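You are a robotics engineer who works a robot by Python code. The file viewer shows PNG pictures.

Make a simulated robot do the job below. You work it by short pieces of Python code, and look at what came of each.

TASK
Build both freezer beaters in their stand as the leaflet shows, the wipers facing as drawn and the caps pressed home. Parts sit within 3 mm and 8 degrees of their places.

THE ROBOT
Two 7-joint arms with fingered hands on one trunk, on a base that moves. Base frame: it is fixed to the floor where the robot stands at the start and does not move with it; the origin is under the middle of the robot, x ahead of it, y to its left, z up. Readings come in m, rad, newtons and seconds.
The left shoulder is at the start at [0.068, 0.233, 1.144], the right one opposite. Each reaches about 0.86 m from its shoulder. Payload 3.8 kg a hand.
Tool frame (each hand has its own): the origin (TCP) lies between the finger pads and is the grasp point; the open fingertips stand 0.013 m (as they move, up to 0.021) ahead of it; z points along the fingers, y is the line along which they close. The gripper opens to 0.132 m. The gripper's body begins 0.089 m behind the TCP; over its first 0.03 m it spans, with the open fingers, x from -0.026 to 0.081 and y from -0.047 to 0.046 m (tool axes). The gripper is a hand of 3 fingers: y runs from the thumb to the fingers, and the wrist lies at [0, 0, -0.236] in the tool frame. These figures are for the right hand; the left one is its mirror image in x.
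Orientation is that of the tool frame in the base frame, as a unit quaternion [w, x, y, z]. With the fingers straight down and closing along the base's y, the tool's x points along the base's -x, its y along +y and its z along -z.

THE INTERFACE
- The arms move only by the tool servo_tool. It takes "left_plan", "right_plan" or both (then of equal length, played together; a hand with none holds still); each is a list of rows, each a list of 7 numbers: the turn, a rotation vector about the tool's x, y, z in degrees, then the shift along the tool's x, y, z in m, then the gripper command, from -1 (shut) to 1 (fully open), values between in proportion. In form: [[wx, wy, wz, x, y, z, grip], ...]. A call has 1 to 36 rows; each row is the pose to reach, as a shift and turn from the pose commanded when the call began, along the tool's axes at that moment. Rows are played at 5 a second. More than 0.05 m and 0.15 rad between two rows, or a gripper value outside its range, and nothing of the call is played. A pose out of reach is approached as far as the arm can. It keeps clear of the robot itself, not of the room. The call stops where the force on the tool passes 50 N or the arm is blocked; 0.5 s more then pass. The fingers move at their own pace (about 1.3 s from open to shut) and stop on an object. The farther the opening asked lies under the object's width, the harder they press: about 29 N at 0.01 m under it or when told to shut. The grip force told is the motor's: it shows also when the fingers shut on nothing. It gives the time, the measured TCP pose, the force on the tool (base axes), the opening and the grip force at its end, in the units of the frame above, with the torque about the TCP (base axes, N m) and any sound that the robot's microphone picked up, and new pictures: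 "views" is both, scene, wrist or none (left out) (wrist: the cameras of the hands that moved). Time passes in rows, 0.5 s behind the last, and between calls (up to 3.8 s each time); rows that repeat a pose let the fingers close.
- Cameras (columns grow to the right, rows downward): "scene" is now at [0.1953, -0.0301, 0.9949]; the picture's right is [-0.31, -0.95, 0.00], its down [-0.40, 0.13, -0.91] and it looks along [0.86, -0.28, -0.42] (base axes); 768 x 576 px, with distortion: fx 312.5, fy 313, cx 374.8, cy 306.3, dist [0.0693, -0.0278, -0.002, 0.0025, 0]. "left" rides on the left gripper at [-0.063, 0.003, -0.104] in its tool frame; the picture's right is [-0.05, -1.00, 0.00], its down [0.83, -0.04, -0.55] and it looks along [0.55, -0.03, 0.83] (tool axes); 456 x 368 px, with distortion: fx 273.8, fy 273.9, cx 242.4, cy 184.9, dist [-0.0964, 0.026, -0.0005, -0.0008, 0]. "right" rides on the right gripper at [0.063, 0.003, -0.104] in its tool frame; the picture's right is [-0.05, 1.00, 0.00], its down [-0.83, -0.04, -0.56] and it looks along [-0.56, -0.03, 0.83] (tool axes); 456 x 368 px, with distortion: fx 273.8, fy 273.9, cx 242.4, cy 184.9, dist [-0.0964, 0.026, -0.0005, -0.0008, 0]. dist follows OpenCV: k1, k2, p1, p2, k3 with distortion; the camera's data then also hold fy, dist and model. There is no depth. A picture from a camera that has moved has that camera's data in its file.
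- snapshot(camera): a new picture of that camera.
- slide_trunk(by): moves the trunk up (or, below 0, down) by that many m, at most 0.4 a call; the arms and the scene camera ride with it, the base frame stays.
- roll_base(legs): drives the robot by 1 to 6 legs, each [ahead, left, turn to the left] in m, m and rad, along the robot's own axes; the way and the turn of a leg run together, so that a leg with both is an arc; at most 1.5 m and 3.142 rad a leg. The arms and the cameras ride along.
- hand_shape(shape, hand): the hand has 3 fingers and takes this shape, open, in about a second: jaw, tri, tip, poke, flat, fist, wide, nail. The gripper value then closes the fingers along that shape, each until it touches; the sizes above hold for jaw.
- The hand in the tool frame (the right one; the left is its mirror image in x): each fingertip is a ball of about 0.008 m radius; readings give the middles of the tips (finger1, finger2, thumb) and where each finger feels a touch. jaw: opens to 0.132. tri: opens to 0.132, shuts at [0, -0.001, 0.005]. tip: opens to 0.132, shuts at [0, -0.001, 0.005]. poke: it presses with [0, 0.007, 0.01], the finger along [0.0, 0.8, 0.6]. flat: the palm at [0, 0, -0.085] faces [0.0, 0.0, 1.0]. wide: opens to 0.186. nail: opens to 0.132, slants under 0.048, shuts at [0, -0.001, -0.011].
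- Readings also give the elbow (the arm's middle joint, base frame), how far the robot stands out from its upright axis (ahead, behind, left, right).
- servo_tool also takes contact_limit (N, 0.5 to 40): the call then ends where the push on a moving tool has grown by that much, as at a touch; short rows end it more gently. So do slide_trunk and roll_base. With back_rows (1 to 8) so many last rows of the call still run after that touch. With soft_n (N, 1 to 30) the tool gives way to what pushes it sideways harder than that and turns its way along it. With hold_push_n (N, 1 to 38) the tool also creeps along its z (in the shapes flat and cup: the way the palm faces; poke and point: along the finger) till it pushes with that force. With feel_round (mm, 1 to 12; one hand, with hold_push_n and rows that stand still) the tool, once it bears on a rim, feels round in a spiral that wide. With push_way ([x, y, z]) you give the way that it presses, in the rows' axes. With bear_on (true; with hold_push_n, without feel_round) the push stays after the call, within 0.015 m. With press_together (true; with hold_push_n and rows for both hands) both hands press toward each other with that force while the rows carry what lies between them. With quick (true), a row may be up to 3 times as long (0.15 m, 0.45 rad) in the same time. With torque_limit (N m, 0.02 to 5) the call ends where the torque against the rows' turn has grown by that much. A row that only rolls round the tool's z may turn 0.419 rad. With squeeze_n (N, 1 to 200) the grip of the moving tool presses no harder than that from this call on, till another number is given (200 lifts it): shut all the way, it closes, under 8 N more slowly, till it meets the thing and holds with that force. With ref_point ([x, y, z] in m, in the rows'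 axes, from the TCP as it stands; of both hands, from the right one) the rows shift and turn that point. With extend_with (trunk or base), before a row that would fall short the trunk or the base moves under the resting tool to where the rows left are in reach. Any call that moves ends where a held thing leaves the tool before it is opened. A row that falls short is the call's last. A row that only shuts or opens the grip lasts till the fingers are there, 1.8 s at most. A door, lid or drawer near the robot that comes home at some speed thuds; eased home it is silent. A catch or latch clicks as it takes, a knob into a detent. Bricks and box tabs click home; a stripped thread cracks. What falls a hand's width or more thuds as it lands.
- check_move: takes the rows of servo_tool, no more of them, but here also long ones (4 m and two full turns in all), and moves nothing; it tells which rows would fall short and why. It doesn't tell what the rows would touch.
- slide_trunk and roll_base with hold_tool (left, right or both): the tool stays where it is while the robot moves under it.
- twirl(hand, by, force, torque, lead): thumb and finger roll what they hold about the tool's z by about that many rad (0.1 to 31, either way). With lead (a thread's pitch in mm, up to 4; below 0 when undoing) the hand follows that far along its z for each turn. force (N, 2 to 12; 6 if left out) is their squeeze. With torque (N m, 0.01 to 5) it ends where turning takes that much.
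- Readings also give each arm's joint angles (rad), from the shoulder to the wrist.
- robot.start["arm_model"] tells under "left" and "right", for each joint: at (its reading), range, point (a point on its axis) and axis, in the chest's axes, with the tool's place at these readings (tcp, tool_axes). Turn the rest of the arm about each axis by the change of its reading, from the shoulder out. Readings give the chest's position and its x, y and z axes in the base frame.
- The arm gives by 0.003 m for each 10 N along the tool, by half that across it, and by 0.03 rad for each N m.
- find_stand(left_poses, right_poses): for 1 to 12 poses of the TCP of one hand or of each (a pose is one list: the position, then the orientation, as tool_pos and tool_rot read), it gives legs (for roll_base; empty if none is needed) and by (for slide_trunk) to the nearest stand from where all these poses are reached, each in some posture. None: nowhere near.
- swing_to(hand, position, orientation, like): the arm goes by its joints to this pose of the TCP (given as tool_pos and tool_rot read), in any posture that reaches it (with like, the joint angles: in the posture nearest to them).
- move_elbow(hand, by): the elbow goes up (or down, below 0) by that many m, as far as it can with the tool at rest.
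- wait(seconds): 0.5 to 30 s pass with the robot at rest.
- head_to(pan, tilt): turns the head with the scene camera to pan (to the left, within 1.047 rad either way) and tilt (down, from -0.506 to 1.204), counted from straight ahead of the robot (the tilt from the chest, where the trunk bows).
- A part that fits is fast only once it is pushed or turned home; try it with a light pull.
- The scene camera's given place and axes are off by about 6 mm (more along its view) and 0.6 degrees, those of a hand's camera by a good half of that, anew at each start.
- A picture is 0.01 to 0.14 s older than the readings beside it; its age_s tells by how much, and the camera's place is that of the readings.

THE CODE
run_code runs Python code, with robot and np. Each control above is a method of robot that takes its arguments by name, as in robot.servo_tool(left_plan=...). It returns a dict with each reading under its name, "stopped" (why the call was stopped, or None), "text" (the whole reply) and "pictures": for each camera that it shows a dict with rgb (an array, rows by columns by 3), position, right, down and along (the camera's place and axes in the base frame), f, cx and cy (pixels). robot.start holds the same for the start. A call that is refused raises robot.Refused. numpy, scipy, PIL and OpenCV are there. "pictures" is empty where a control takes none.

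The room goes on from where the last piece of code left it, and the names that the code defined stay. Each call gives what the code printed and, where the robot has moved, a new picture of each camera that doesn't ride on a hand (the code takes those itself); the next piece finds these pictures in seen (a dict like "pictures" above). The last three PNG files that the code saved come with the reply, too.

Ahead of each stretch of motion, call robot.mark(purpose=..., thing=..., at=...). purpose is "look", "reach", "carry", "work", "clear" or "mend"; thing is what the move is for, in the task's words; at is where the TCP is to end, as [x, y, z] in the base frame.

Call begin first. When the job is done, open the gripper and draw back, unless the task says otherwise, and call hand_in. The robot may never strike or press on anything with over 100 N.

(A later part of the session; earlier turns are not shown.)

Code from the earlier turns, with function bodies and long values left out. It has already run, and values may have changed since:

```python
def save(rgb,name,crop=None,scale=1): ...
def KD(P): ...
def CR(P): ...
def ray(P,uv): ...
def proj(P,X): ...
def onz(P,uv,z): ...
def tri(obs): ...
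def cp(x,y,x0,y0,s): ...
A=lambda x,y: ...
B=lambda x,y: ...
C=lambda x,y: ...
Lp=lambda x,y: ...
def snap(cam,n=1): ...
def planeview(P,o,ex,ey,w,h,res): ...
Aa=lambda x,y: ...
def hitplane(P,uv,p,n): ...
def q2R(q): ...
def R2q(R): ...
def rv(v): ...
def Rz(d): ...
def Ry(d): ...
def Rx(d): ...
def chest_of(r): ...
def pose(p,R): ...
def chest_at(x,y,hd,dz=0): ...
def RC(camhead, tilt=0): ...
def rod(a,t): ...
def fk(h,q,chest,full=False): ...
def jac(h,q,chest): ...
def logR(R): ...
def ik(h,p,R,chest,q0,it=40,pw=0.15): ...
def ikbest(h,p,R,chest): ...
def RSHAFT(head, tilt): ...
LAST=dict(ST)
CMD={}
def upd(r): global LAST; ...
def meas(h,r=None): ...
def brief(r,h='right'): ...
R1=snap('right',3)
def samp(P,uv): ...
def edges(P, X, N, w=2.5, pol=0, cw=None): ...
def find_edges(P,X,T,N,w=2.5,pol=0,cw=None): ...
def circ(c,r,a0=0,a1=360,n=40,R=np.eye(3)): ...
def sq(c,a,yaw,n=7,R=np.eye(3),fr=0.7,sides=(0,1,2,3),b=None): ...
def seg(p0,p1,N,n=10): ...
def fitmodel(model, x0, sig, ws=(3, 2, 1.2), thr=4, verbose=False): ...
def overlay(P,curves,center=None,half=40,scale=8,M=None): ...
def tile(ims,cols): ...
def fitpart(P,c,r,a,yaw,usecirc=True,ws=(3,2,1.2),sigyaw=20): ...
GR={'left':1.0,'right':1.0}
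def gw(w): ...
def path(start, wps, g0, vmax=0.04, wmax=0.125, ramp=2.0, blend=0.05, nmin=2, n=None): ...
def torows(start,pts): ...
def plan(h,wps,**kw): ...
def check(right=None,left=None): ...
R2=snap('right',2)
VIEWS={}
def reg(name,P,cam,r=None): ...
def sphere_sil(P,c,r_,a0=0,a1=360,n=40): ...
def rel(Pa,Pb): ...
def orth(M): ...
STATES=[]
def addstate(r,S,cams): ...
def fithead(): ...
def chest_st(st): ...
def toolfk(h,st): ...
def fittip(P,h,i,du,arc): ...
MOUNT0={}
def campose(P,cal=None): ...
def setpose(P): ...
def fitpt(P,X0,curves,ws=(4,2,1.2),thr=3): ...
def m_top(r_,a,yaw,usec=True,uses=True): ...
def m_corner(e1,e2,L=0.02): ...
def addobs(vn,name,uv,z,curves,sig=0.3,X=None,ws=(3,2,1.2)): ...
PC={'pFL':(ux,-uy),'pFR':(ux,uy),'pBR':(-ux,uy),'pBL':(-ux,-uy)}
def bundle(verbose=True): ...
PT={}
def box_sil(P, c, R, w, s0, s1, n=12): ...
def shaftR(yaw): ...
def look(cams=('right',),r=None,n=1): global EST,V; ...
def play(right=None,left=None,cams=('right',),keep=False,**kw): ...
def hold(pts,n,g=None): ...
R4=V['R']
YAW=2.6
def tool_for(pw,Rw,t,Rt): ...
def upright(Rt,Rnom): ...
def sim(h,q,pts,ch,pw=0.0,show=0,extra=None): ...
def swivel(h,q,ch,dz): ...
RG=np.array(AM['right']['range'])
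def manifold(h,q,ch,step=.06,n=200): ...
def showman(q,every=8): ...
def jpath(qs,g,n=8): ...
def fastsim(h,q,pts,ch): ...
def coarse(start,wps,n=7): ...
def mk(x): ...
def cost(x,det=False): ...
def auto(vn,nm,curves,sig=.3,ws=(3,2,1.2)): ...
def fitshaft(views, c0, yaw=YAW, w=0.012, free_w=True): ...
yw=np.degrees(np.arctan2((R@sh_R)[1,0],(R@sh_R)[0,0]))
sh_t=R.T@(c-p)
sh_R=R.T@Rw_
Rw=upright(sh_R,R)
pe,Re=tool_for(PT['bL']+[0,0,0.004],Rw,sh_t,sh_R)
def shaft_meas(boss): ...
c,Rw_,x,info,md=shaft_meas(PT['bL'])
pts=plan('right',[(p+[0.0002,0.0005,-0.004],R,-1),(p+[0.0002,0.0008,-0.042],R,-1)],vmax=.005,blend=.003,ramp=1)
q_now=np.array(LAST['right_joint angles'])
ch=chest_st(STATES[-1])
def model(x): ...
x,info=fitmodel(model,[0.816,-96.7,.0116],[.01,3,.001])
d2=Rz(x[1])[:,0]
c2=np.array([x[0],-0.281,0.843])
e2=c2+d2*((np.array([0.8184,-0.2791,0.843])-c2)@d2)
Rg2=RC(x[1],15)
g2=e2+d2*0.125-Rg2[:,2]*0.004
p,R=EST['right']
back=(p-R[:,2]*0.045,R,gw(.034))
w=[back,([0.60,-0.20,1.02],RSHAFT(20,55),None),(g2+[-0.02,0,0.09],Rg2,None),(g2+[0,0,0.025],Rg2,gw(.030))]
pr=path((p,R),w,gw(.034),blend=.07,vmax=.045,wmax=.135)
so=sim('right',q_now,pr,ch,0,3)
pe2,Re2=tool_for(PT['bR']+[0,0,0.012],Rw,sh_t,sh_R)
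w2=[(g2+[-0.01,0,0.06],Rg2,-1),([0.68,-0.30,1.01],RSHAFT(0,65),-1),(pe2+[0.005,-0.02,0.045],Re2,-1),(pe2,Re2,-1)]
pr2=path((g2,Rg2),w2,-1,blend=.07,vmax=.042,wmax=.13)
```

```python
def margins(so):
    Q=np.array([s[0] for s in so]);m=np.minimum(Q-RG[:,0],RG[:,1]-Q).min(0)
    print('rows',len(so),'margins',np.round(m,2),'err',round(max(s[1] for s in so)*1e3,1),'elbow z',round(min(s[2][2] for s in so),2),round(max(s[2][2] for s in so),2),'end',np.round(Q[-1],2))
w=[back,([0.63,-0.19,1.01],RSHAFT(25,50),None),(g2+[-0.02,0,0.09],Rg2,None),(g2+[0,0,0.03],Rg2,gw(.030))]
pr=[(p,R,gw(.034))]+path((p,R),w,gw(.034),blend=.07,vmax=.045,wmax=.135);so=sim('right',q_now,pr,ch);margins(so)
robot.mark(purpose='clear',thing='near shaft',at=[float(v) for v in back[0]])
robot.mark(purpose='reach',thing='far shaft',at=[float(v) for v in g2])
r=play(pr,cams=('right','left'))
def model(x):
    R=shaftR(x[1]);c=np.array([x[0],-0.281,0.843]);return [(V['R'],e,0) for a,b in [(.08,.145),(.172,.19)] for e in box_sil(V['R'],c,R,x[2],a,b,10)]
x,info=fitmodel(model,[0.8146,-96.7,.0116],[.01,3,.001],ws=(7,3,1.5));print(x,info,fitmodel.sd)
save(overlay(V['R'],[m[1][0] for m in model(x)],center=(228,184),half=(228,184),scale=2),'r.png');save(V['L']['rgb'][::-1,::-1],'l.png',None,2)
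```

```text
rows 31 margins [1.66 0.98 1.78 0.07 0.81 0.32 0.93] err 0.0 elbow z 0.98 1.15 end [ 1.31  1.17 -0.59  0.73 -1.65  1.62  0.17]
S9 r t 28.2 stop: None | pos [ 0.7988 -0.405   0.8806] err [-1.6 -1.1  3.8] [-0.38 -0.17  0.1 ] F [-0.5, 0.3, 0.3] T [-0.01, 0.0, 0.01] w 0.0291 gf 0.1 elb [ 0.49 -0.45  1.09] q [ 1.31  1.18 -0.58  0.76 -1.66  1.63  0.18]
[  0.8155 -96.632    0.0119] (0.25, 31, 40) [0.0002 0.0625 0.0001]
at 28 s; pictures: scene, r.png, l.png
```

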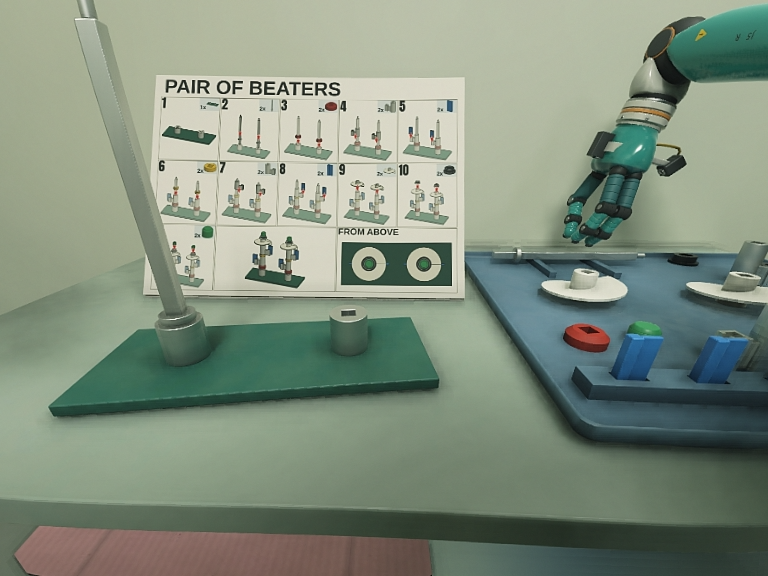

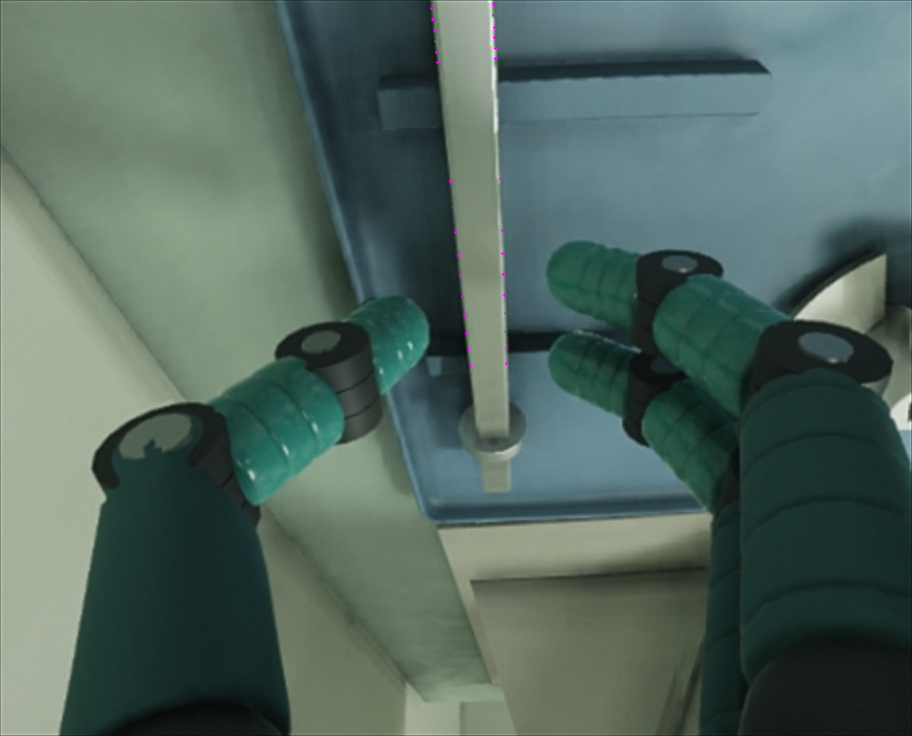

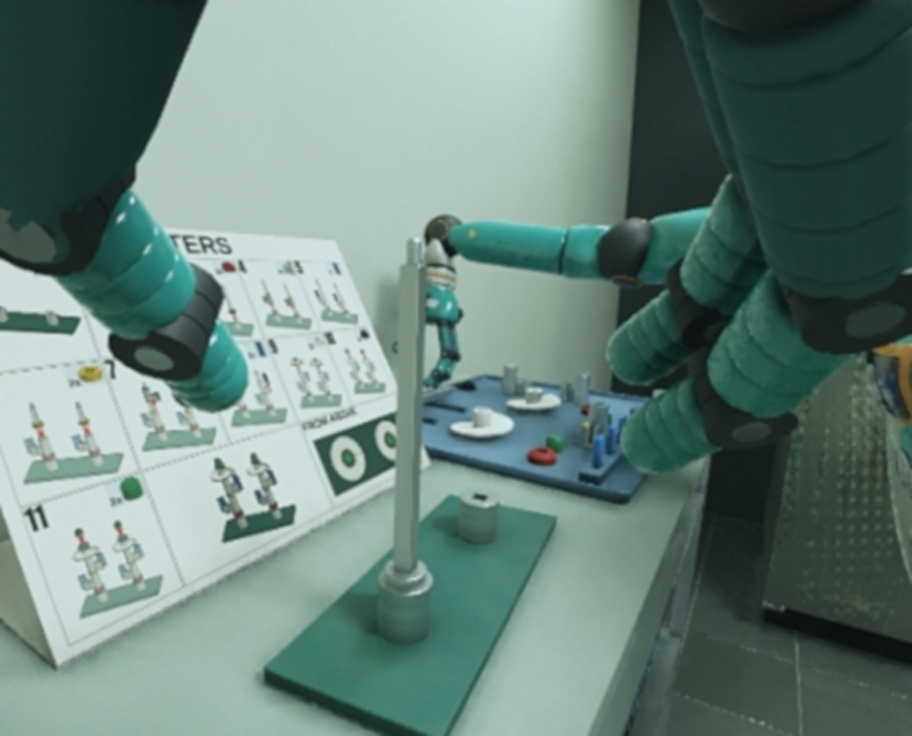

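```python
d2=Rz(x[1])[:,0];c2=np.array([x[0],-0.281,0.843]);e2=c2+d2*((onz(V['R'],(248.5,245.3),.849)-c2)@d2);print(e2)
Rg2=RC(x[1],15);g2=e2+d2*0.125-Rg2[:,2]*0.004;n2=np.cross([0,0,1],d2)
for uv in [(165,112),(172,135),(205,235)]:
    print([np.round((onz(V['R'],uv,z)-e2)@np.array([d2,n2]).T,4) for z in (.826,.838)])
r=play(plan('right',[(g2+[0,0,0.012],Rg2,gw(.023)),(g2+[0,0,-0.0005],Rg2,gw(.023))],vmax=.012,blend=.01),contact_limit=8)
save(V['R']['rgb'],'r.png',None,2)
```

```text
[ 0.8158 -0.2785  0.843 ]
[array([0.1229, 0.0455]), array([0.1305, 0.0412])]
[array([0.1053, 0.0454]), array([0.1144, 0.0411])]
[array([-0.0179,  0.0428]), array([0.0016, 0.0387])]
S10 r t 30.3 stop: None | pos [ 0.8026 -0.4038  0.8469] err [ 1.4 -0.   0.6] [ 0.09 -0.29  0.25] F [-1.3, 0.4, -0.6] T [-0.01, 0.06, -0.04] w 0.0222 gf 0.1 elb [ 0.5  -0.44  1.07] q [ 1.29  1.13 -0.59  0.69 -1.66  1.57  0.13]
at 30 s; pictures: scene, r.png
```

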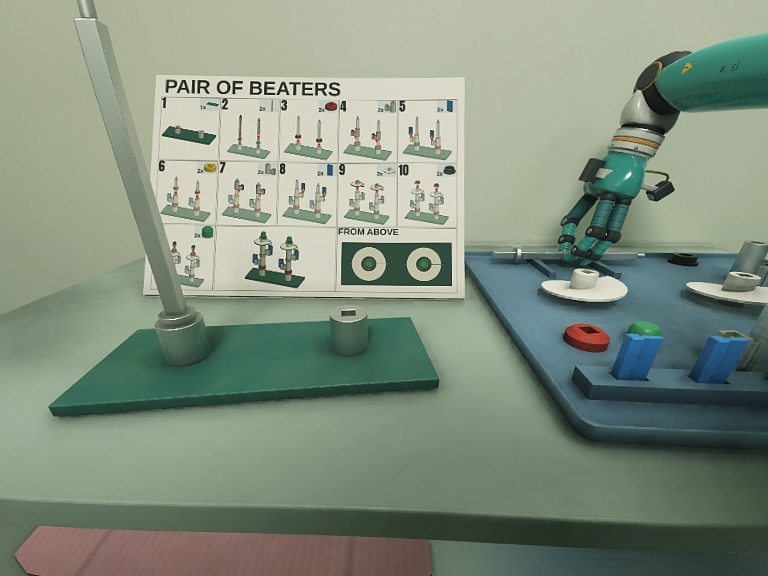

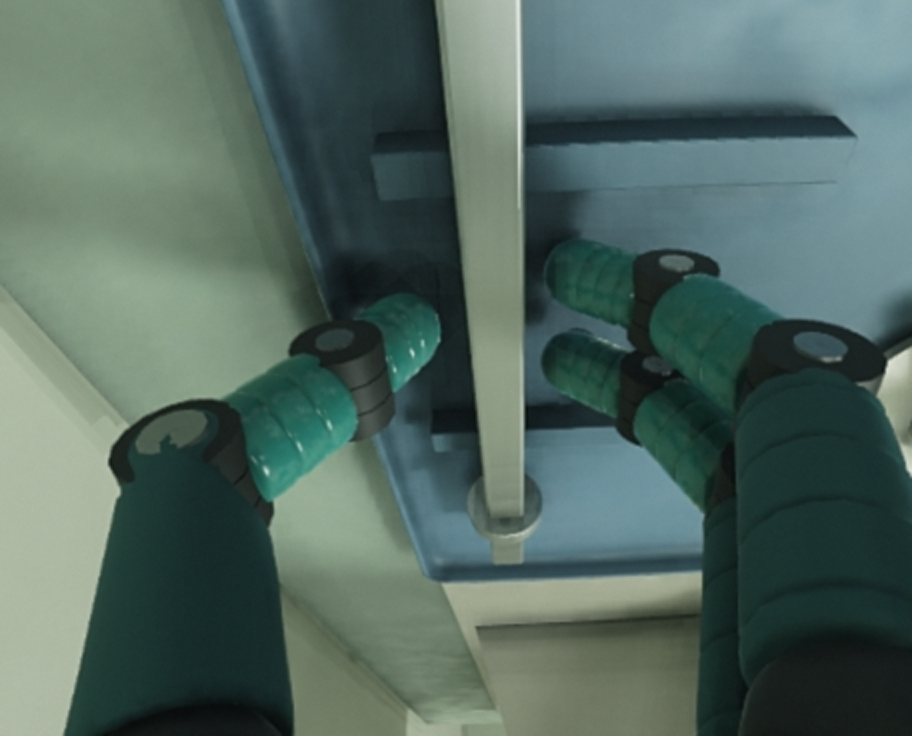

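```python
p,R=EST['right']
r=play(hold([(p+[-0.0007,0,0],R,-1)],2));print(r['right_touch'])
p,R=EST['right'];q_now=np.array(LAST['right_joint angles']);ch=chest_st(STATES[-1])
pe2,Re2=tool_for(PT['bR']+[-0.001,-0.001,0.012],Rw,sh_t,sh_R)
best=None
for hd,tl,ro in [(0,65,0),(20,65,0),(30,65,-15),(10,60,-20),(30,70,0),(40,60,0),(0,55,20),(20,55,20),(40,70,-20)]:
    w2=[(p+[-0.01,0,0.06],R,-1),([0.67,-0.27,1.01],RSHAFT(hd,tl)@Rx(ro),-1),(pe2+[0.005,-0.015,0.04],Re2,-1),(pe2,Re2,-1)]
    pr2=path((p,R),w2,-1,blend=.07,vmax=.042,wmax=.13);print((hd,tl,ro),end=' ');margins(sim('right',q_now,pr2+[(pe2-[0,0,.047],Re2,0)],ch))
```

```text
S11 r t 31.8 stop: None | pos [ 0.8015 -0.4032  0.846 ] err [-0.5  0.6 -0.9] [0.1  0.09 0.06] F [-0.3, 0.4, 0.1] T [-0.01, -0.01, 0.01] w 0.0071 gf 29.1 elb [ 0.5  -0.45  1.07] q [ 1.28  1.13 -0.59  0.7  -1.66  1.57  0.14]
  >> left_mean force: [0.4, 0.17, -0.09] | right_mean force: [0.25, 0.3, 0.14] | right_touch: [[0.0114, 0.0053, 0.0048], [-0.0115, 0.0047, 0.0053], [-0.0002, -0.0061, 0.0042]]
[[0.0114, 0.0053, 0.0048], [-0.0115, 0.0047, 0.0053], [-0.0002, -0.0061, 0.0042]]
(0, 65, 0) rows 32 margins [1.68 0.64 1.98 0.18 1.11 0.34 0.48] err 0.0 elbow z 0.99 1.23 end [ 0.65  1.16 -0.37  2.11 -1.06  0.67 -2.52]
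(20, 65, 0) rows 33 margins [1.66 0.74 1.98 0.28 1.21 0.35 0.56] err 0.0 elbow z 0.96 1.2 end [ 0.6   1.04 -0.25  2.11 -1.18  0.79 -2.44]
(30, 65, -15) rows 34 margins [1.68 0.69 1.98 0.21 1.05 0.32 0.44] err 0.0 elbow z 1.0 1.21 end [ 0.67  1.2  -0.42  2.11 -1.    0.63 -2.56]
(10, 60, -20) rows 34 margins [1.57 0.67 1.83 0.08 0.86 0.17 0.34] err 0.0 elbow z 1.03 1.22 end [ 0.73  1.27 -0.52  2.12 -0.88  0.56 -2.66]
(30, 70, 0) rows 33 margins [1.68 0.93 1.98 0.32 1.21 0.34 0.61] err 0.0 elbow z 0.93 1.15 end [ 0.58  0.95 -0.18  2.11 -1.26  0.88 -2.39]
(40, 60, 0) rows 33 margins [1.65 0.82 1.98 0.34 1.21 0.35 0.59] err 0.0 elbow z 0.94 1.18 end [ 0.59  1.   -0.21  2.11 -1.22  0.84 -2.41]
(0, 55, 20) rows 31 margins [1.68 0.45 1.66 0.21 1.21 0.37 0.  ] err 0.1 elbow z 1.08 1.28 end [ 0.95  1.43 -0.84  2.13 -0.48  0.42 -3.  ]
(20, 55, 20) rows 31 margins [1.5  0.87 1.98 0.34 1.21 0.37 0.62] err 0.0 elbow z 0.92 1.16 end [ 0.57  0.92 -0.15  2.1  -1.29  0.92 -2.38]
(40, 70, -20) rows 35 margins [1.68 0.74 1.94 0.24 1.04 0.29 0.46] err 0.0 elbow z 1.0 1.2 end [ 0.66  1.18 -0.39  2.11 -1.03  0.65 -2.54]
at 32 s; pictures: scene
```

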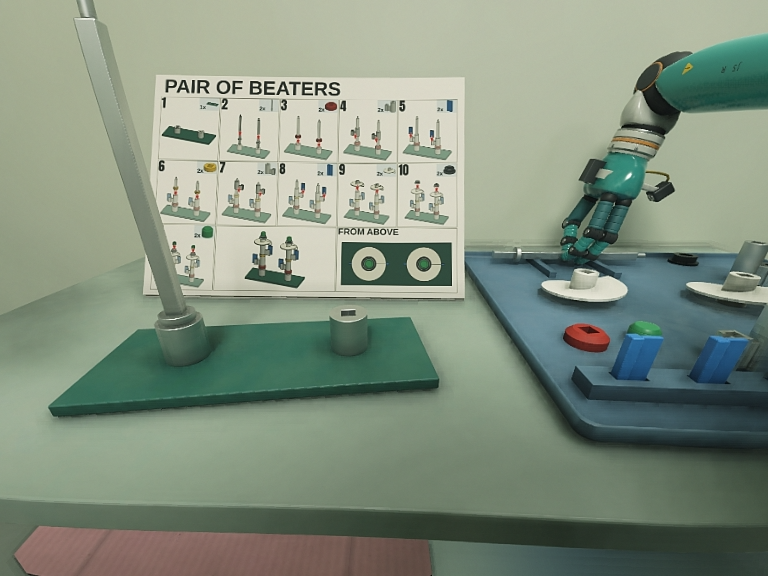

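```python
w2=[(p+[-0.01,0,0.06],R,-1),([0.67,-0.27,1.01],RSHAFT(0,65),-1),(pe2+[0.005,-0.015,0.04],Re2,-1),(pe2,Re2,-1)]
pr2=hold(path((p,R),w2,-1,blend=.07,vmax=.042,wmax=.13),2)
robot.mark(purpose='carry',thing='far shaft',at=[float(v) for v in pe2-[0,0,.047]])
r=play(pr2,cams=('right','left'))
def shaft_meas(boss,Lr):
    p,R=EST['right'];c0=p+R@sh_t
    out=fitshaft([(V['S'],[(.004,.028),(.05,.095)]),(V['L'],Lr),(V['R'],[(.05,.10),(.155,.185)])],c0,w=.0113)
    c,Rw_,x,info,md=out
    print('grip',np.round((c0-boss)*1e3,1),'fit',np.round((c-boss)*1e3,1),'tilt',x[2:],info)
    save(tile([overlay(P,[m[1][0] for m in md if m[0] is P]+[sq(boss,.0126,YAW)[0],sq(c,.0113,YAW)[0]],center=proj(P,boss+[0,0,.015])[0],half=(30,45),scale=8) for P in V.values()],3),'b.png')
    return out
c,Rw_,x,info,md=shaft_meas(PT['bR'],[(.004,.028),(.05,.09),(.18,.22)])
```

```text
S12 r t 38.5 stop: None | pos [ 0.5548 -0.0391  1.0015] err [ 4.6  1.1 -3.3] [-0.2   0.8  -0.37] F [0.7, 0.7, -2.5] T [-0.02, 0.0, -0.03] w 0.0071 gf 28.5 elb [ 0.4  -0.51  1.  ] q [ 0.7   1.16 -0.29  2.13 -1.09  0.72 -2.37]
  >> left_mean force: [-0.07, 0.23, 0.03] | right_mean force: [-0.37, 0.48, -2.54] | right_touch: [[0.0116, 0.0056, 0.0046], [-0.0113, 0.0057, 0.0059], [-0.0003, -0.0061, 0.0044]]
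grip [ 1.9 -0.3  8.7] fit [1.1 0.4 8.7] tilt [0.6098 1.2703 0.0118] (0.34, 133, 140)
at 39 s; pictures: scene, b.png
```

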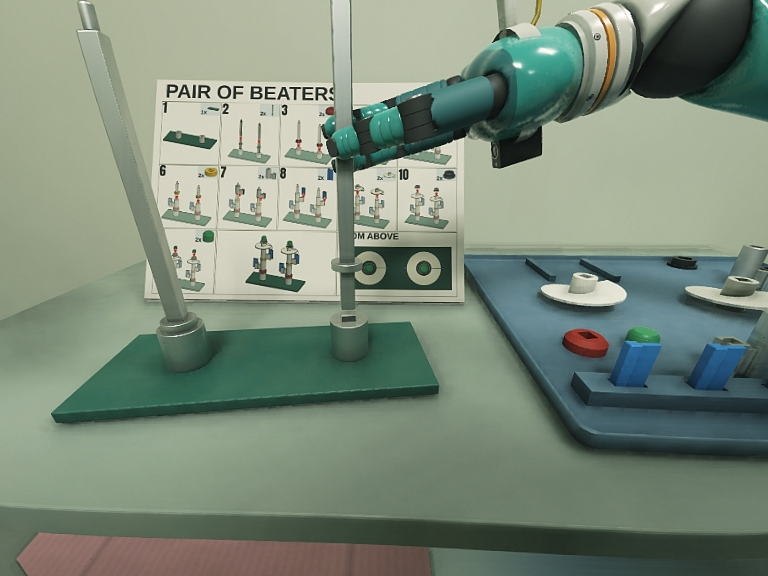

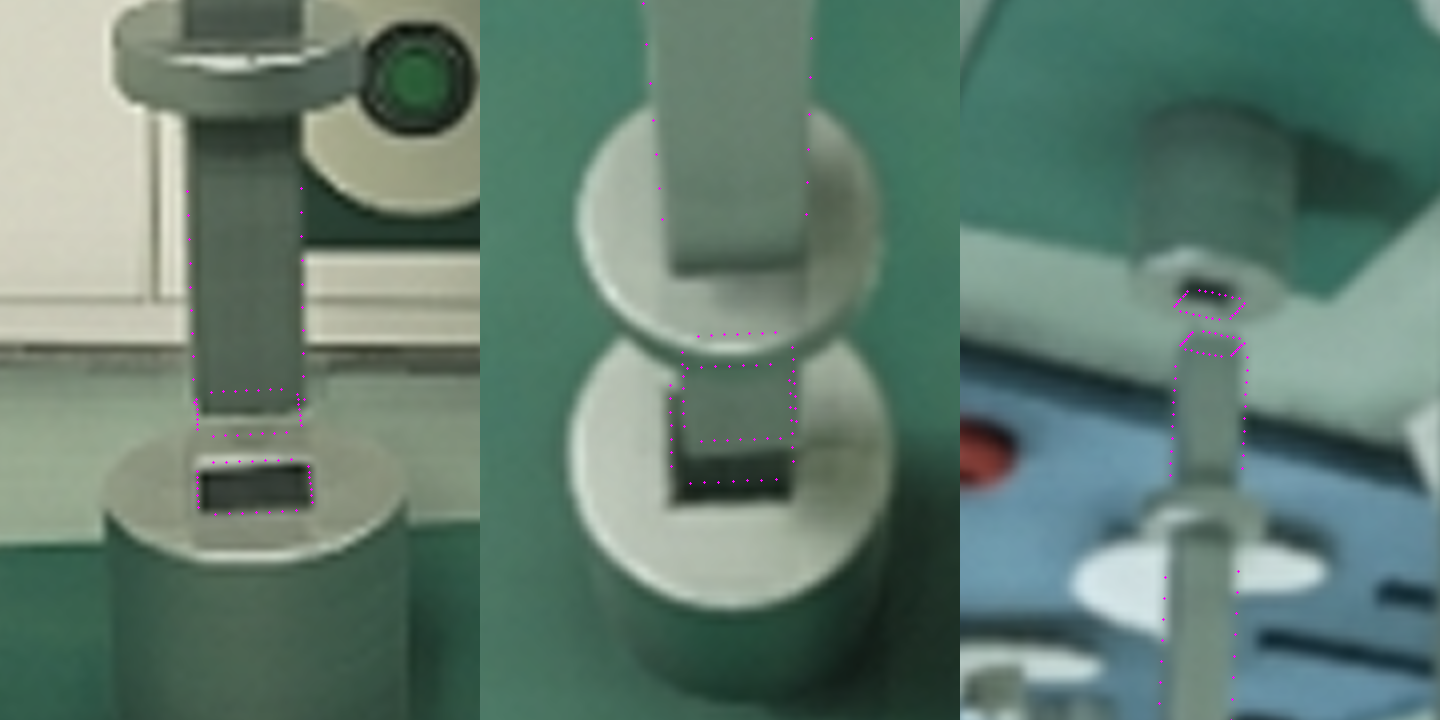

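```python
for i,st in enumerate(STATES):
    s_=f'{i} '
    cp_,cR=chest_of(st['r']);c2_,R2_=chest_st(st);s_+=f"ch {np.round((cp_-c2_)*1e3,1)} {np.round(np.degrees(logR(orth(cR)@R2_.T)),2)}"
    for h in ('right','left'):
        p_,R_=toolfk(h,st);mp,mR=meas(h,st['r']);s_+=f" {h[0]} {np.round((mp-p_)*1e3,1)} {np.round(np.degrees(logR(mR@R_.T)),2)}"
        if h in st['cams']:
            t,Rm=MOUNT0[h];cpos,cR=st['cams'][h];s_+=f" cam {np.round((cpos-p_-R_@t)*1e3,1)} {np.round(np.degrees(logR(cR@(R_@Rm).T)),2)}"
    print(s_, 'S',st['Sp'])
print([P['age_s'] for P in V.values()])
```

```text
0 ch [-0.3 -0.  -0.1] [-0.   -0.02  0.  ] r [-0.7 -0.8 -0.2] [-0.05  0.15  0.09] cam [ 0.6 -1.1  0.9] [-0.06  0.02 -0.03] l [ 0.3 -0.5 -0.8] [-0.01  0.05  0.05] cam [-0.  -0.1  0.7] [-0.04  0.06 -0.04] S [ 0.1953 -0.0301  0.9949]
1 ch [ 0.4 -0.2 -0.8] [ 0.01 -0.02 -0.  ] r [-0.6 -1.   0.9] [-0.02 -0.18  0.08] cam [-0.7 -0.2 -0.5] [ 0.03  0.01 -0.06] l [-0.4 -1.2 -0.5] [0.1  0.09 0.04] cam [ 0.2 -0.6 -0.1] [-0.05 -0.02  0.1 ] S [ 0.2977 -0.0411  0.995 ]
2 ch [-0.1  0.3  0.9] [-0.01  0.04 -0.  ] r [ 0.5 -0.6  0.4] [ 0.02 -0.11  0.17] cam [-1.2  0.4 -0.3] [ 0.02 -0.01  0.1 ] l [-0.1 -0.8 -0.8] [ 0.    0.02 -0.04] cam [-0.5 -0.7 -0.4] [ 0.03  0.04 -0.11] S [ 0.2983 -0.0413  0.9945]
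3 ch [-0.1  0.3  0.9] [-0.01  0.04 -0.  ] r [ 0.5 -0.6  0.4] [ 0.02 -0.11  0.17] cam [-1.2  0.4 -0.3] [ 0.02 -0.01  0.1 ] l [-0.1 -0.8 -0.8] [ 0.    0.02 -0.04] S [ 0.2983 -0.0413  0.9945]
4 ch [-0.1  0.3  0.9] [-0.01  0.03  0.  ] r [ 0.4 -0.8 -0.1] [0.11 0.1  0.09] cam [-0.8  0.6  0.4] [-0.13  0.12  0.21] l [-0.3 -0.1 -0.5] [0.11 0.09 0.04] S [ 0.2983 -0.0413  0.9945]
5 ch [-0.1  0.2  0.9] [-0.01  0.04 -0.  ] r [ 0.1 -1.4  0.2] [ 0.11  0.07 -0.04] cam [-0.2  0.6  0.2] [ 0.03  0.14 -0.06] l [ 0.3 -0.9 -0.6] [0.03 0.02 0.01] S [ 0.2984 -0.0413  0.9945]
6 ch [-0.3  0.3  0.8] [ 0.01 -0.03 -0.  ] r [-0.8 -2.1 -0.5] [-0.09 -0.09  0.  ] cam [-0.8 -0.8 -2.1] [-0.09 -0.07 -0.08] l [ 0.2 -0.5  0.2] [ 0.11 -0.06  0.06] cam [-0.3 -0.4  0.6] [ 0.11 -0.11 -0.05] S [ 0.2984 -0.0413  0.995 ]
7 ch [-0.4  0.2  0.9] [ 0.01 -0.02 -0.  ] r [-0.4  0.4 -1.2] [ 0.07 -0.11 -0.11] cam [-1.4 -1.2 -2.2] [ 0.06 -0.04 -0.08] l [ 0.2 -0.5  0.4] [ 0.11 -0.06  0.05] cam [-0.3 -0.4  0.7] [ 0.12 -0.11 -0.04] S [ 0.2985 -0.0412  0.9949]
8 ch [-0.3  0.3  0.8] [-0.   -0.02 -0.  ] r [-1.2 -1.7 -0.5] [ 0.01 -0.07  0.01] cam [-1.8 -1.1 -1.8] [-0.01 -0.02 -0.06] l [-0.  -0.3 -0.5] [0.09 0.05 0.08] cam [-0.4 -0.3 -0.1] [ 0.09  0.01 -0.02] S [ 0.2984 -0.0413  0.9949]
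9 ch [ 1.5 -0.7 -0. ] [-0.06  0.22  0.  ] r [-0.  -0.5 -2.9] [0.03 0.22 0.07] cam [-0.1  0.4 -2.3] [-0.13  0.22  0.11] l [ 0.7 -0.1 -1.2] [-0.    0.24  0.11] cam [ 0.3 -0.  -0.7] [0.02 0.16 0.  ] S [ 0.2981 -0.0413  0.993 ]
10 ch [ 1.5 -0.7  0. ] [-0.06  0.22 -0.  ] r [-1.8 -2.7 -2.4] [-0.12  0.33 -0.16] cam [-0.8  1.  -1.9] [-0.01  0.25 -0.08] l [ 0.6 -0.1 -1.2] [-0.    0.24  0.11] S [ 0.2981 -0.0413  0.993 ]
11 ch [ 1.4 -0.6  0.1] [-0.06  0.23  0.  ] r [-2.2 -2.4 -2.4] [-0.21  0.22 -0.05] cam [-1.4 -0.5 -1.3] [-0.15  0.26 -0.  ] l [ 0.6 -0.1 -1.1] [-0.01  0.23  0.11] S [ 0.2983 -0.0414  0.9929]
12 ch [-2.6 -1.2 -1.2] [ 0.12 -0.47  0.  ] r [-0.4 -1.   1.8] [ 0.08 -0.5   0.15] cam [-2.6 -1.8  0.5] [ 0.11 -0.47  0.06] l [-1.  -0.9  2.4] [ 0.09 -0.38  0.09] cam [-1.7 -0.8  2.5] [ 0.1  -0.44 -0.01] S [ 0.2989 -0.0412  0.9985]
[0.025, 0.037, 0.025]
at 39 s; pictures: none, as the robot has not moved
```

```python
for i,st in enumerate(STATES):
    cp_,cR=chest_of(st['r']);cR=orth(cR)
    print(i,cp_,'pitch',round(np.degrees(np.arcsin(-cR[2,0])),3),'Sp',st['Sp'],'Spitch',round(np.degrees(np.arcsin(-st['SR'][2,2])),3),st['head'],st['r'].get('trunk travel left (down, up)'),st['r'].get('robot x, y, heading'),cR.T@(st['Sp']-cp_))
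```

```text
0 [0.0238 0.0005 1.1278] pitch 20.128 Sp [ 0.1953 -0.0301  0.9949] Spitch 24.669 (-0.314, 0.431) [-0.424, 0.057] [-0.0011, 0.0022, -0.004] [ 0.2068 -0.0306 -0.0658]
1 [ 0.1246 -0.0537  1.1271] pitch 20.098 Sp [ 0.2977 -0.0411  0.995 ] Spitch 24.639 (-0.314, 0.431) None None [ 0.2059 -0.0304 -0.0653]
2 [ 0.1247 -0.0535  1.1284] pitch 20.177 Sp [ 0.2983 -0.0413  0.9945] Spitch 24.665 (-0.314, 0.431) [-0.424, 0.057] [0.1031, -0.0596, 0.253] [ 0.2069 -0.0309 -0.0666]
3 [ 0.1247 -0.0535  1.1284] pitch 20.177 Sp [ 0.2983 -0.0413  0.9945] Spitch 24.665 (-0.314, 0.431) [-0.424, 0.057] [0.1031, -0.0596, 0.253] [ 0.2069 -0.0309 -0.0666]
4 [ 0.1247 -0.0535  1.1284] pitch 20.171 Sp [ 0.2983 -0.0413  0.9945] Spitch 24.663 (-0.314, 0.431) [-0.424, 0.057] [0.1031, -0.0596, 0.253] [ 0.2069 -0.0309 -0.0666]
5 [ 0.1249 -0.0536  1.1284] pitch 20.188 Sp [ 0.2984 -0.0413  0.9945] Spitch 24.676 (-0.314, 0.431) [-0.424, 0.057] [0.1031, -0.0596, 0.253] [ 0.2069 -0.0308 -0.0666]
6 [ 0.1247 -0.0535  1.1288] pitch 20.121 Sp [ 0.2984 -0.0413  0.995 ] Spitch 24.673 (-0.314, 0.431) [-0.424, 0.057] [0.1031, -0.0596, 0.253] [ 0.2069 -0.031  -0.0667]
7 [ 0.1247 -0.0535  1.1288] pitch 20.127 Sp [ 0.2985 -0.0412  0.9949] Spitch 24.675 (-0.314, 0.431) [-0.424, 0.057] [0.1031, -0.0596, 0.253] [ 0.2071 -0.0309 -0.0667]
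8 [ 0.1247 -0.0535  1.1287] pitch 20.133 Sp [ 0.2984 -0.0413  0.9949] Spitch 24.673 (-0.314, 0.431) [-0.425, 0.057] [0.1031, -0.0596, 0.253] [ 0.2069 -0.031  -0.0666]
9 [ 0.1261 -0.0545  1.126 ] pitch 20.375 Sp [ 0.2981 -0.0413  0.993 ] Spitch 24.67 (-0.314, 0.431) [-0.425, 0.057] [0.1031, -0.0596, 0.253] [ 0.2056 -0.0296 -0.0655]
10 [ 0.1261 -0.0545  1.126 ] pitch 20.373 Sp [ 0.2981 -0.0413  0.993 ] Spitch 24.665 (-0.314, 0.431) [-0.425, 0.057] [0.1031, -0.0596, 0.253] [ 0.2056 -0.0296 -0.0655]
11 [ 0.1263 -0.0545  1.126 ] pitch 20.383 Sp [ 0.2983 -0.0414  0.9929] Spitch 24.676 (-0.314, 0.431) [-0.425, 0.057] [0.1031, -0.0596, 0.253] [ 0.2056 -0.0297 -0.0656]
12 [ 0.1229 -0.0549  1.1303] pitch 19.669 Sp [ 0.2989 -0.0412  0.9985] Spitch 24.678 (-0.314, 0.431) [-0.425, 0.057] [0.1031, -0.0596, 0.253] [ 0.2082 -0.0301 -0.0656]
at 39 s; pictures: none, as the robot has not moved
```

```python
KIN=dict(a={},b=np.zeros(3),dq={'left':np.zeros(7),'right':np.zeros(7)},dt={'left':np.zeros(6),'right':np.zeros(6)})
def chest_st(st,K=None):
    K=K or KIN
    if 'cR' not in st: st['cR']=orth(chest_of(st['r'])[1])
    cR=st['cR']
    if st['head'] not in K['a']: K['a'][st['head']]=cR.T@(st['Sp']-st['SR']@K['b']-chest_of(st['r'])[0])
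    return st['Sp']-st['SR']@K['b']-cR@K['a'][st['head']],cR
def toolfk(h,st,K=None):
    K=K or KIN
    p,R=fk(h,np.array(st['r'][h+'_joint angles'])+K['dq'][h],chest_st(st,K));R=orth(R);d=K['dt'][h]
    return p+R@d[:3],R@rv(d[3:])
def fithead(): pass
def fitkin(verbose=True):
    for st in STATES: chest_st(st)
    hds=list(KIN['a']);a0=np.array([KIN['a'][k]+np.mean([s['cR'].T@s['SR'] for s in STATES if s['head']==k],0)@KIN['b'] for k in hds])
    Mh=[np.mean([s['cR'].T@s['SR'] for s in STATES if s['head']==k],0) for k in hds]
    M0={h:MOUNT0[h] for h in MOUNT0}
    data=[];seenk=set()
    for st in STATES:
        k=('c',tuple(np.round(np.array(st['r']['chest position']),3)))
        cp_=chest_of(st['r'])[0];k=('c',tuple(np.round((st['cR'].T@(st['Sp']-cp_))/.0004)))
        if k not in seenk: seenk.add(k);data.append(('c',None,st))
        for h in ('left','right'):
            k=(h,tuple(st['r'][h+'_tool_rot']),tuple(np.round(st['r'][h+'_tool_pos'],3)))
            if k not in seenk: seenk.add(k);data.append(('t',h,st))
            if h in st['cams']:
                k=(h,'cam',tuple(np.round(st['cams'][h][0],3)))
                if k not in seenk: seenk.add(k);data.append(('m',h,st))
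    def unpack(x):
        K=dict(b=x[:3]*.05,dq={'left':x[3:10]*.001,'right':x[10:17]*.001},dt={'left':x[17:23]*np.r_[[.001]*3,[.001]*3],'right':x[23:29]*np.r_[[.001]*3,[.001]*3]})
        K['a']={k:a0[i]-Mh[i]@K['b']+x[41+3*i:44+3*i]*.01 for i,k in enumerate(hds)}
        M={h:(M0[h][0]+x[29+6*i:32+6*i]*.01,M0[h][1]@rv(x[32+6*i:35+6*i]*.02)) for i,h in enumerate(('left','right'))}
        return K,M
    def res(x,det=False):
        K,M=unpack(x);o=[];cache={}
        for kind,h,st in data:
            if kind=='c': o.append(np.r_[(chest_of(st['r'])[0]-chest_st(st,K)[0])/.0006,0,0,0]);continue
            if (h,id(st)) not in cache: cache[h,id(st)]=toolfk(h,st,K)
            p,R=cache[h,id(st)]
            if kind=='t': mp,mR=meas(h,st['r'])
            else: mp,mR=st['cams'][h];p,R=p+R@M[h][0],R@M[h][1]
            o.append(np.r_[(mp-p)/.0006,logR(mR@R.T)/.0015])
        return np.array(o) if det else np.concatenate(o+[x])
    x=np.zeros(41+3*len(hds));r0=res(x);J=np.array([(res(x+1e-2*e)-r0)/1e-2 for e in np.eye(len(x))]).T
    x=-np.linalg.lstsq(J,r0,rcond=None)[0];K,M=unpack(x);KIN.update(K);MOUNT0.update(M);rr=res(x,True)
    for P in VIEWS.values(): P.pop('_tool',None)
    if verbose:
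        print('b',K['b'],'dq',K['dq']['right'],'dt',K['dt']['right'])
        for kind in 'ctm':
            for h in ((None,) if kind=='c' else ('left','right')):
                m=[i for i,d in enumerate(data) if d[0]==kind and d[1]==h];print(kind,h,len(m),np.round(np.sqrt((rr[m]**2).mean(0)),2))
fitkin()
ims=[]
for P in VIEWS.values(): setpose(P)
Rn,Sn,Ln=V['R']['name'],V['S']['name'],V['L']['name']
print(auto(Rn,'bR',lambda c,d:[(circ(c,.0172+d,150,390),0),(sq(c,.0126-2*d,YAW,sides=(3,)),1)]))
print(auto(Sn,'bR',lambda c,d:[(circ(c,.0172+d,50,310),0)]),auto(Sn,'pFR',m_corner(*PC['pFR']),.5),auto(Sn,'pBL',m_corner(*PC['pBL']),.5),auto(Ln,'pFR',m_corner(*PC['pFR']),.5),auto(Ln,'pBL',m_corner(*PC['pBL']),.5))
bundle()
EST={h:toolfk(h,STATES[-1]) for h in ('left','right')}
c,Rw_,x,info,md=shaft_meas(PT['bR'],[(.004,.028),(.05,.09),(.18,.22)])
```

```text
b [-0.0095 -0.0433  0.0156] dq [-0.0012  0.0002  0.0004 -0.0006 -0.0002  0.0004 -0.0007] dt [ 0.0001 -0.0005 -0.0003  0.0006 -0.0004 -0.0007]
c None 7 [1.3  0.87 1.12 0.   0.   0.  ]
t left 5 [0.68 0.64 0.26 0.72 0.67 0.29]
t right 12 [1.11 1.32 0.92 1.   1.   1.04]
m left 5 [0.58 0.49 0.65 0.41 0.52 0.79]
m right 12 [1.27 0.65 0.78 0.74 0.48 0.95]
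(0.16, 47, 47)
(0.29, 39, 40) (0.13, 16, 16) (0.25, 16, 16) (0.26, 16, 16) (0.11, 16, 16)
scene [1.8 2.5 3.2] [-0.5   0.17 -0.24] sd [0.7 0.7 0.7] [0.12 0.09 0.09]
left [-0.6 -1.5 -1.6] [-0.07 -0.17  0.17] sd [0.6 0.5 0.6] [0.11 0.12 0.1 ]
right [-0.8  3.9 -0.5] [ 0.17 -0.15  0.22] sd [0.6 0.5 0.8] [0.12 0.12 0.14]
rms 0.7041200120211147 [(('R1', 'pFR'), [-0.9, 2.3]), (('S0', 'bR'), [2.4, -0.3]), (('R0', 'tip'), [-1.6, 5.4])]
bL [0.5445 0.1035 0.8659]; bR [ 0.5509 -0.0364  0.8657]; d1 [ 0.6623 -0.3309  0.8593]; d2 [ 0.6364 -0.5027  0.8591]; hA [ 0.4373 -0.5243  0.8778]; hB [ 0.5115 -0.3858  0.8781]; hC [ 0.5769 -0.6021  0.8779]; lTL [0.8484 0.2188 1.0837]; lTR [ 0.8218 -0.1983  1.0846]; lc1 [ 0.7033 -0.0618  0.8629]; lc2 [ 0.6975 -0.135   0.8629]; pBL [0.5966 0.1757 0.8302]; pBR [ 0.6083 -0.1037  0.8306]; pFL [0.4867 0.1715 0.8299]; pFR [ 0.4985 -0.1085  0.8305]; r1 [ 0.5578 -0.2675  0.8376]; r2 [ 0.545  -0.5386  0.8375]; y1 [ 0.5252 -0.4364  0.8334]; y2 [ 0.4478 -0.6127  0.8335]; 
grip [ 2.1 -0.7 11.8] fit [ 1.4  0.3 11.8] tilt [0.5768 0.8136 0.0118] (0.34, 131, 140)
at 39 s; pictures: b.png
```

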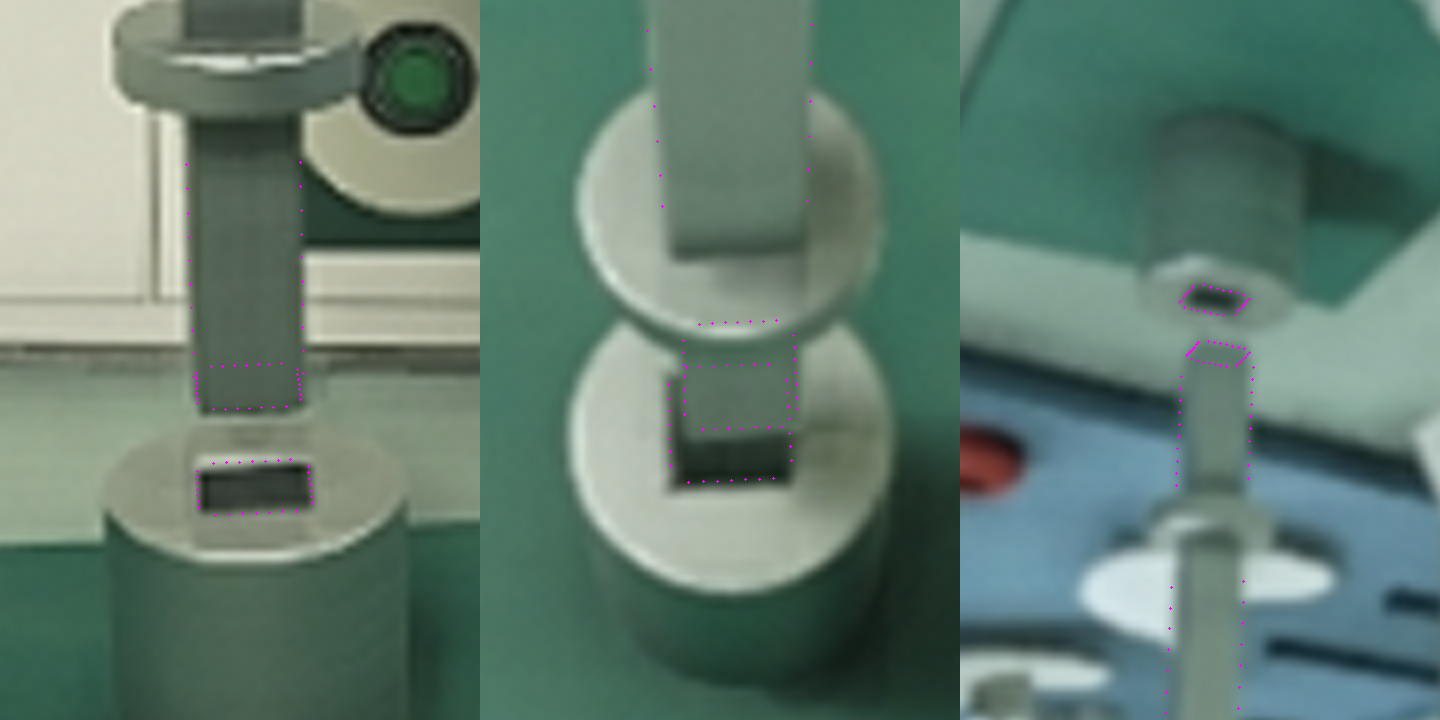

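```python
CMD.update(EST);p,R=EST['right']
yw=np.degrees(np.arctan2((R@sh_R)[1,0],(R@sh_R)[0,0]));print(yw)
Rw_=Rx(x[2])@Ry(x[3])@Rz(yw);sh_t=R.T@(c-p);sh_R=R.T@Rw_
Rw=upright(sh_R,R);pe,Re=tool_for(PT['bR']+[0,0,0.004],Rw,sh_t,sh_R)
r=play(hold(plan('right',[(pe,Re,-1)],nmin=3),1),cams=('right','left'))
c,Rw_,x,info,md=shaft_meas(PT['bR'],[(.006,.028),(.05,.09),(.18,.22)])
d=PT['bR']-c;d[2]=0
if np.linalg.norm(d)<0.0012:
    p,R=EST['right']
    r=play(plan('right',[(p+d+[0,0,-0.003],R,-1),(p+d+[0,0,-0.043],R,-1)],vmax=.005,blend=.003,ramp=1),cams=('right','left'),contact_limit=6)
    print('foot',np.round((EST['right'][0]+EST['right'][1]@sh_t-PT['bR'])*1e3,1))
    save(tile([overlay(P,[],center=proj(P,PT['bR']+[0,0,.01])[0],half=(30,40),scale=8) for P in V.values()],3),'c.png')
```

```text
-87.76463676258209
S13 r t 39.5 stop: None | pos [ 0.5494 -0.0386  0.9951] err [-1.   0.8 -0.7] [-0.08  0.12  0.17] F [0.0, 0.5, -2.8] T [-0.03, 0.0, -0.02] w 0.0071 gf 29.5 elb [ 0.4  -0.51  1.  ] q [ 0.69  1.16 -0.31  2.14 -1.11  0.72 -2.38]
  >> right_touch: [[0.012, 0.0056, 0.0049], [-0.0119, 0.0058, 0.0053], [0.0004, -0.0058, 0.0044]]
grip [-1.3  0.6  3.3] fit [-1.2  0.3  3.3] tilt [-0.205   0.0977  0.0118] (0.32, 131, 140)
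S14 r t 42.2 stop: stopped in row 10 (right hand): the force on the tool changed by as much as was asked; the commanded pose now lies on the row's line, as far along as the tool got | pos [ 0.5502 -0.04    0.9571] err [-0.4 -1.1  5. ] [ 0.04 -0.06  0.03] F [0.8, 0.0, 1.2] T [0.07, -0.01, -0.03] w 0.0072 gf 29.5 elb [ 0.39 -0.51  0.98] q [ 0.63  1.1  -0.33  2.1  -1.13  0.73 -2.48]
  >> right_touch: [[0.0118, 0.0061, 0.0052], [-0.0109, 0.0062, 0.0051], [0.0005, -0.006, 0.0038]] | stopped in row 10 (right hand): the force on the tool changed by as much as was asked; the commanded pose now lies on the row's line, as far along as the tool got
foot [ -0.4  -0.8 -34.7]
at 42 s; pictures: scene, b.png, c.png
```

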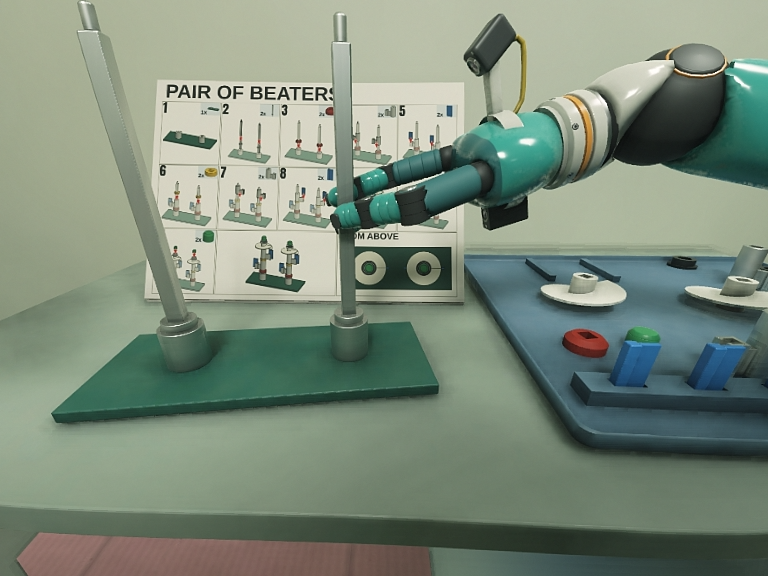

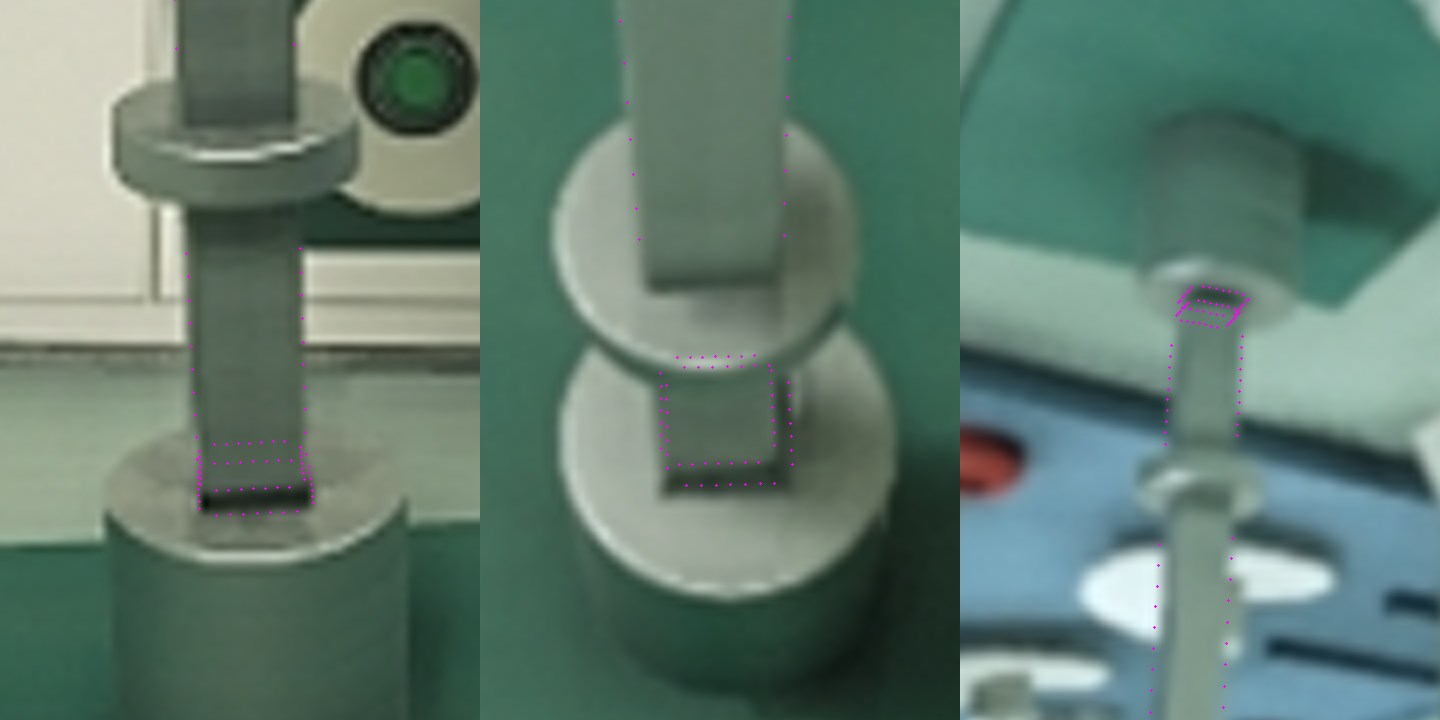

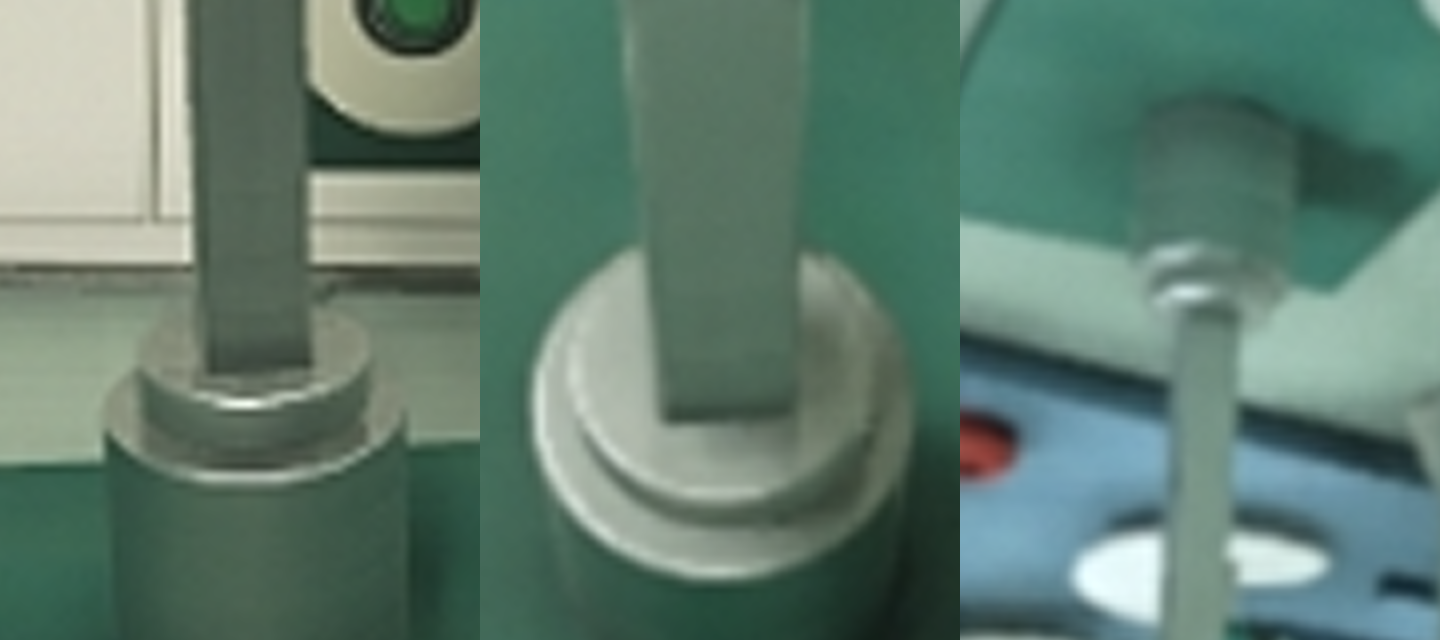

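```python
def planeY(P,uv,y=0):
    p,R=toolfk('right',P['st']);return R.T@(hitplane(P,uv,p+R[:,1]*y,R[:,1])-p)
for vn,uvs in [('S8',[(307,206),(315,233),(352,224),(345,196)]),('S7',[(302,152),(312,179),(352,169)]),('S14',[(483,208),(488,229),(527,218),(528,199)])]:
    print(vn,[np.round(planeY(VIEWS[vn],u,-0.01),3) for u in uvs])
print('cam',[np.round(planeY(VIEWS['S8'],u,0),3) for u in [(247,40),(268,0),(295,30),(272,65),(322,100),(350,112),(362,190),(440,75),(470,168)]])
robot.mark(purpose='clear',thing='far shaft',at=[float(v) for v in EST['right'][0]-EST['right'][1][:,2]*.045])
r=upd(robot.hand_shape(shape='tip',hand='right'));GR['right']=1.0;look(('right','left'));CMD.update(EST)
print(r['right_fingertips'],r['right_width'],r['right_wrist_force'])
save(V['R']['rgb'],'r.png',None,2)
ims=[]
for P in (VIEWS['S9'],VIEWS['S14'],V['L'],R1):
    c=PT['r1'];ims.append(overlay(P,[circ(c,.011)[0],circ(c-[0,0,.005],.0175)[0],circ(c-[0,0,.014],.0175)[0]],half=30,scale=7))
save(tile(ims,4),'a.png')
```

```text
S8 [array([-0.026, -0.01 , -0.106]), array([-0.046, -0.01 , -0.104]), array([-0.047, -0.01 , -0.133]), array([-0.027, -0.01 , -0.134])]
S7 [array([-0.029, -0.01 , -0.103]), array([-0.046, -0.01 , -0.104]), array([-0.048, -0.01 , -0.133])]
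S14 [array([-0.026, -0.01 , -0.098]), array([-0.043, -0.01 , -0.1  ]), array([-0.044, -0.01 , -0.131]), array([-0.03 , -0.01 , -0.132])]
cam [array([ 0.07 ,  0.   , -0.104]), array([ 0.083, -0.   , -0.123]), array([ 0.067, -0.   , -0.133]), array([ 0.055,  0.   , -0.113]), array([ 0.032, -0.   , -0.137]), array([ 0.021, -0.   , -0.153]), array([-0.027, -0.   , -0.147]), array([ 0.025, -0.   , -0.215]), array([-0.035, -0.   , -0.229])]
[[0.0116, 0.065, 0.0085], [-0.0123, 0.0686, 0.0075], [0.0005, -0.071, 0.0059]] 0.1242 [-0.5, 0.4, -0.2]
at 43 s; pictures: scene, r.png, a.png
```

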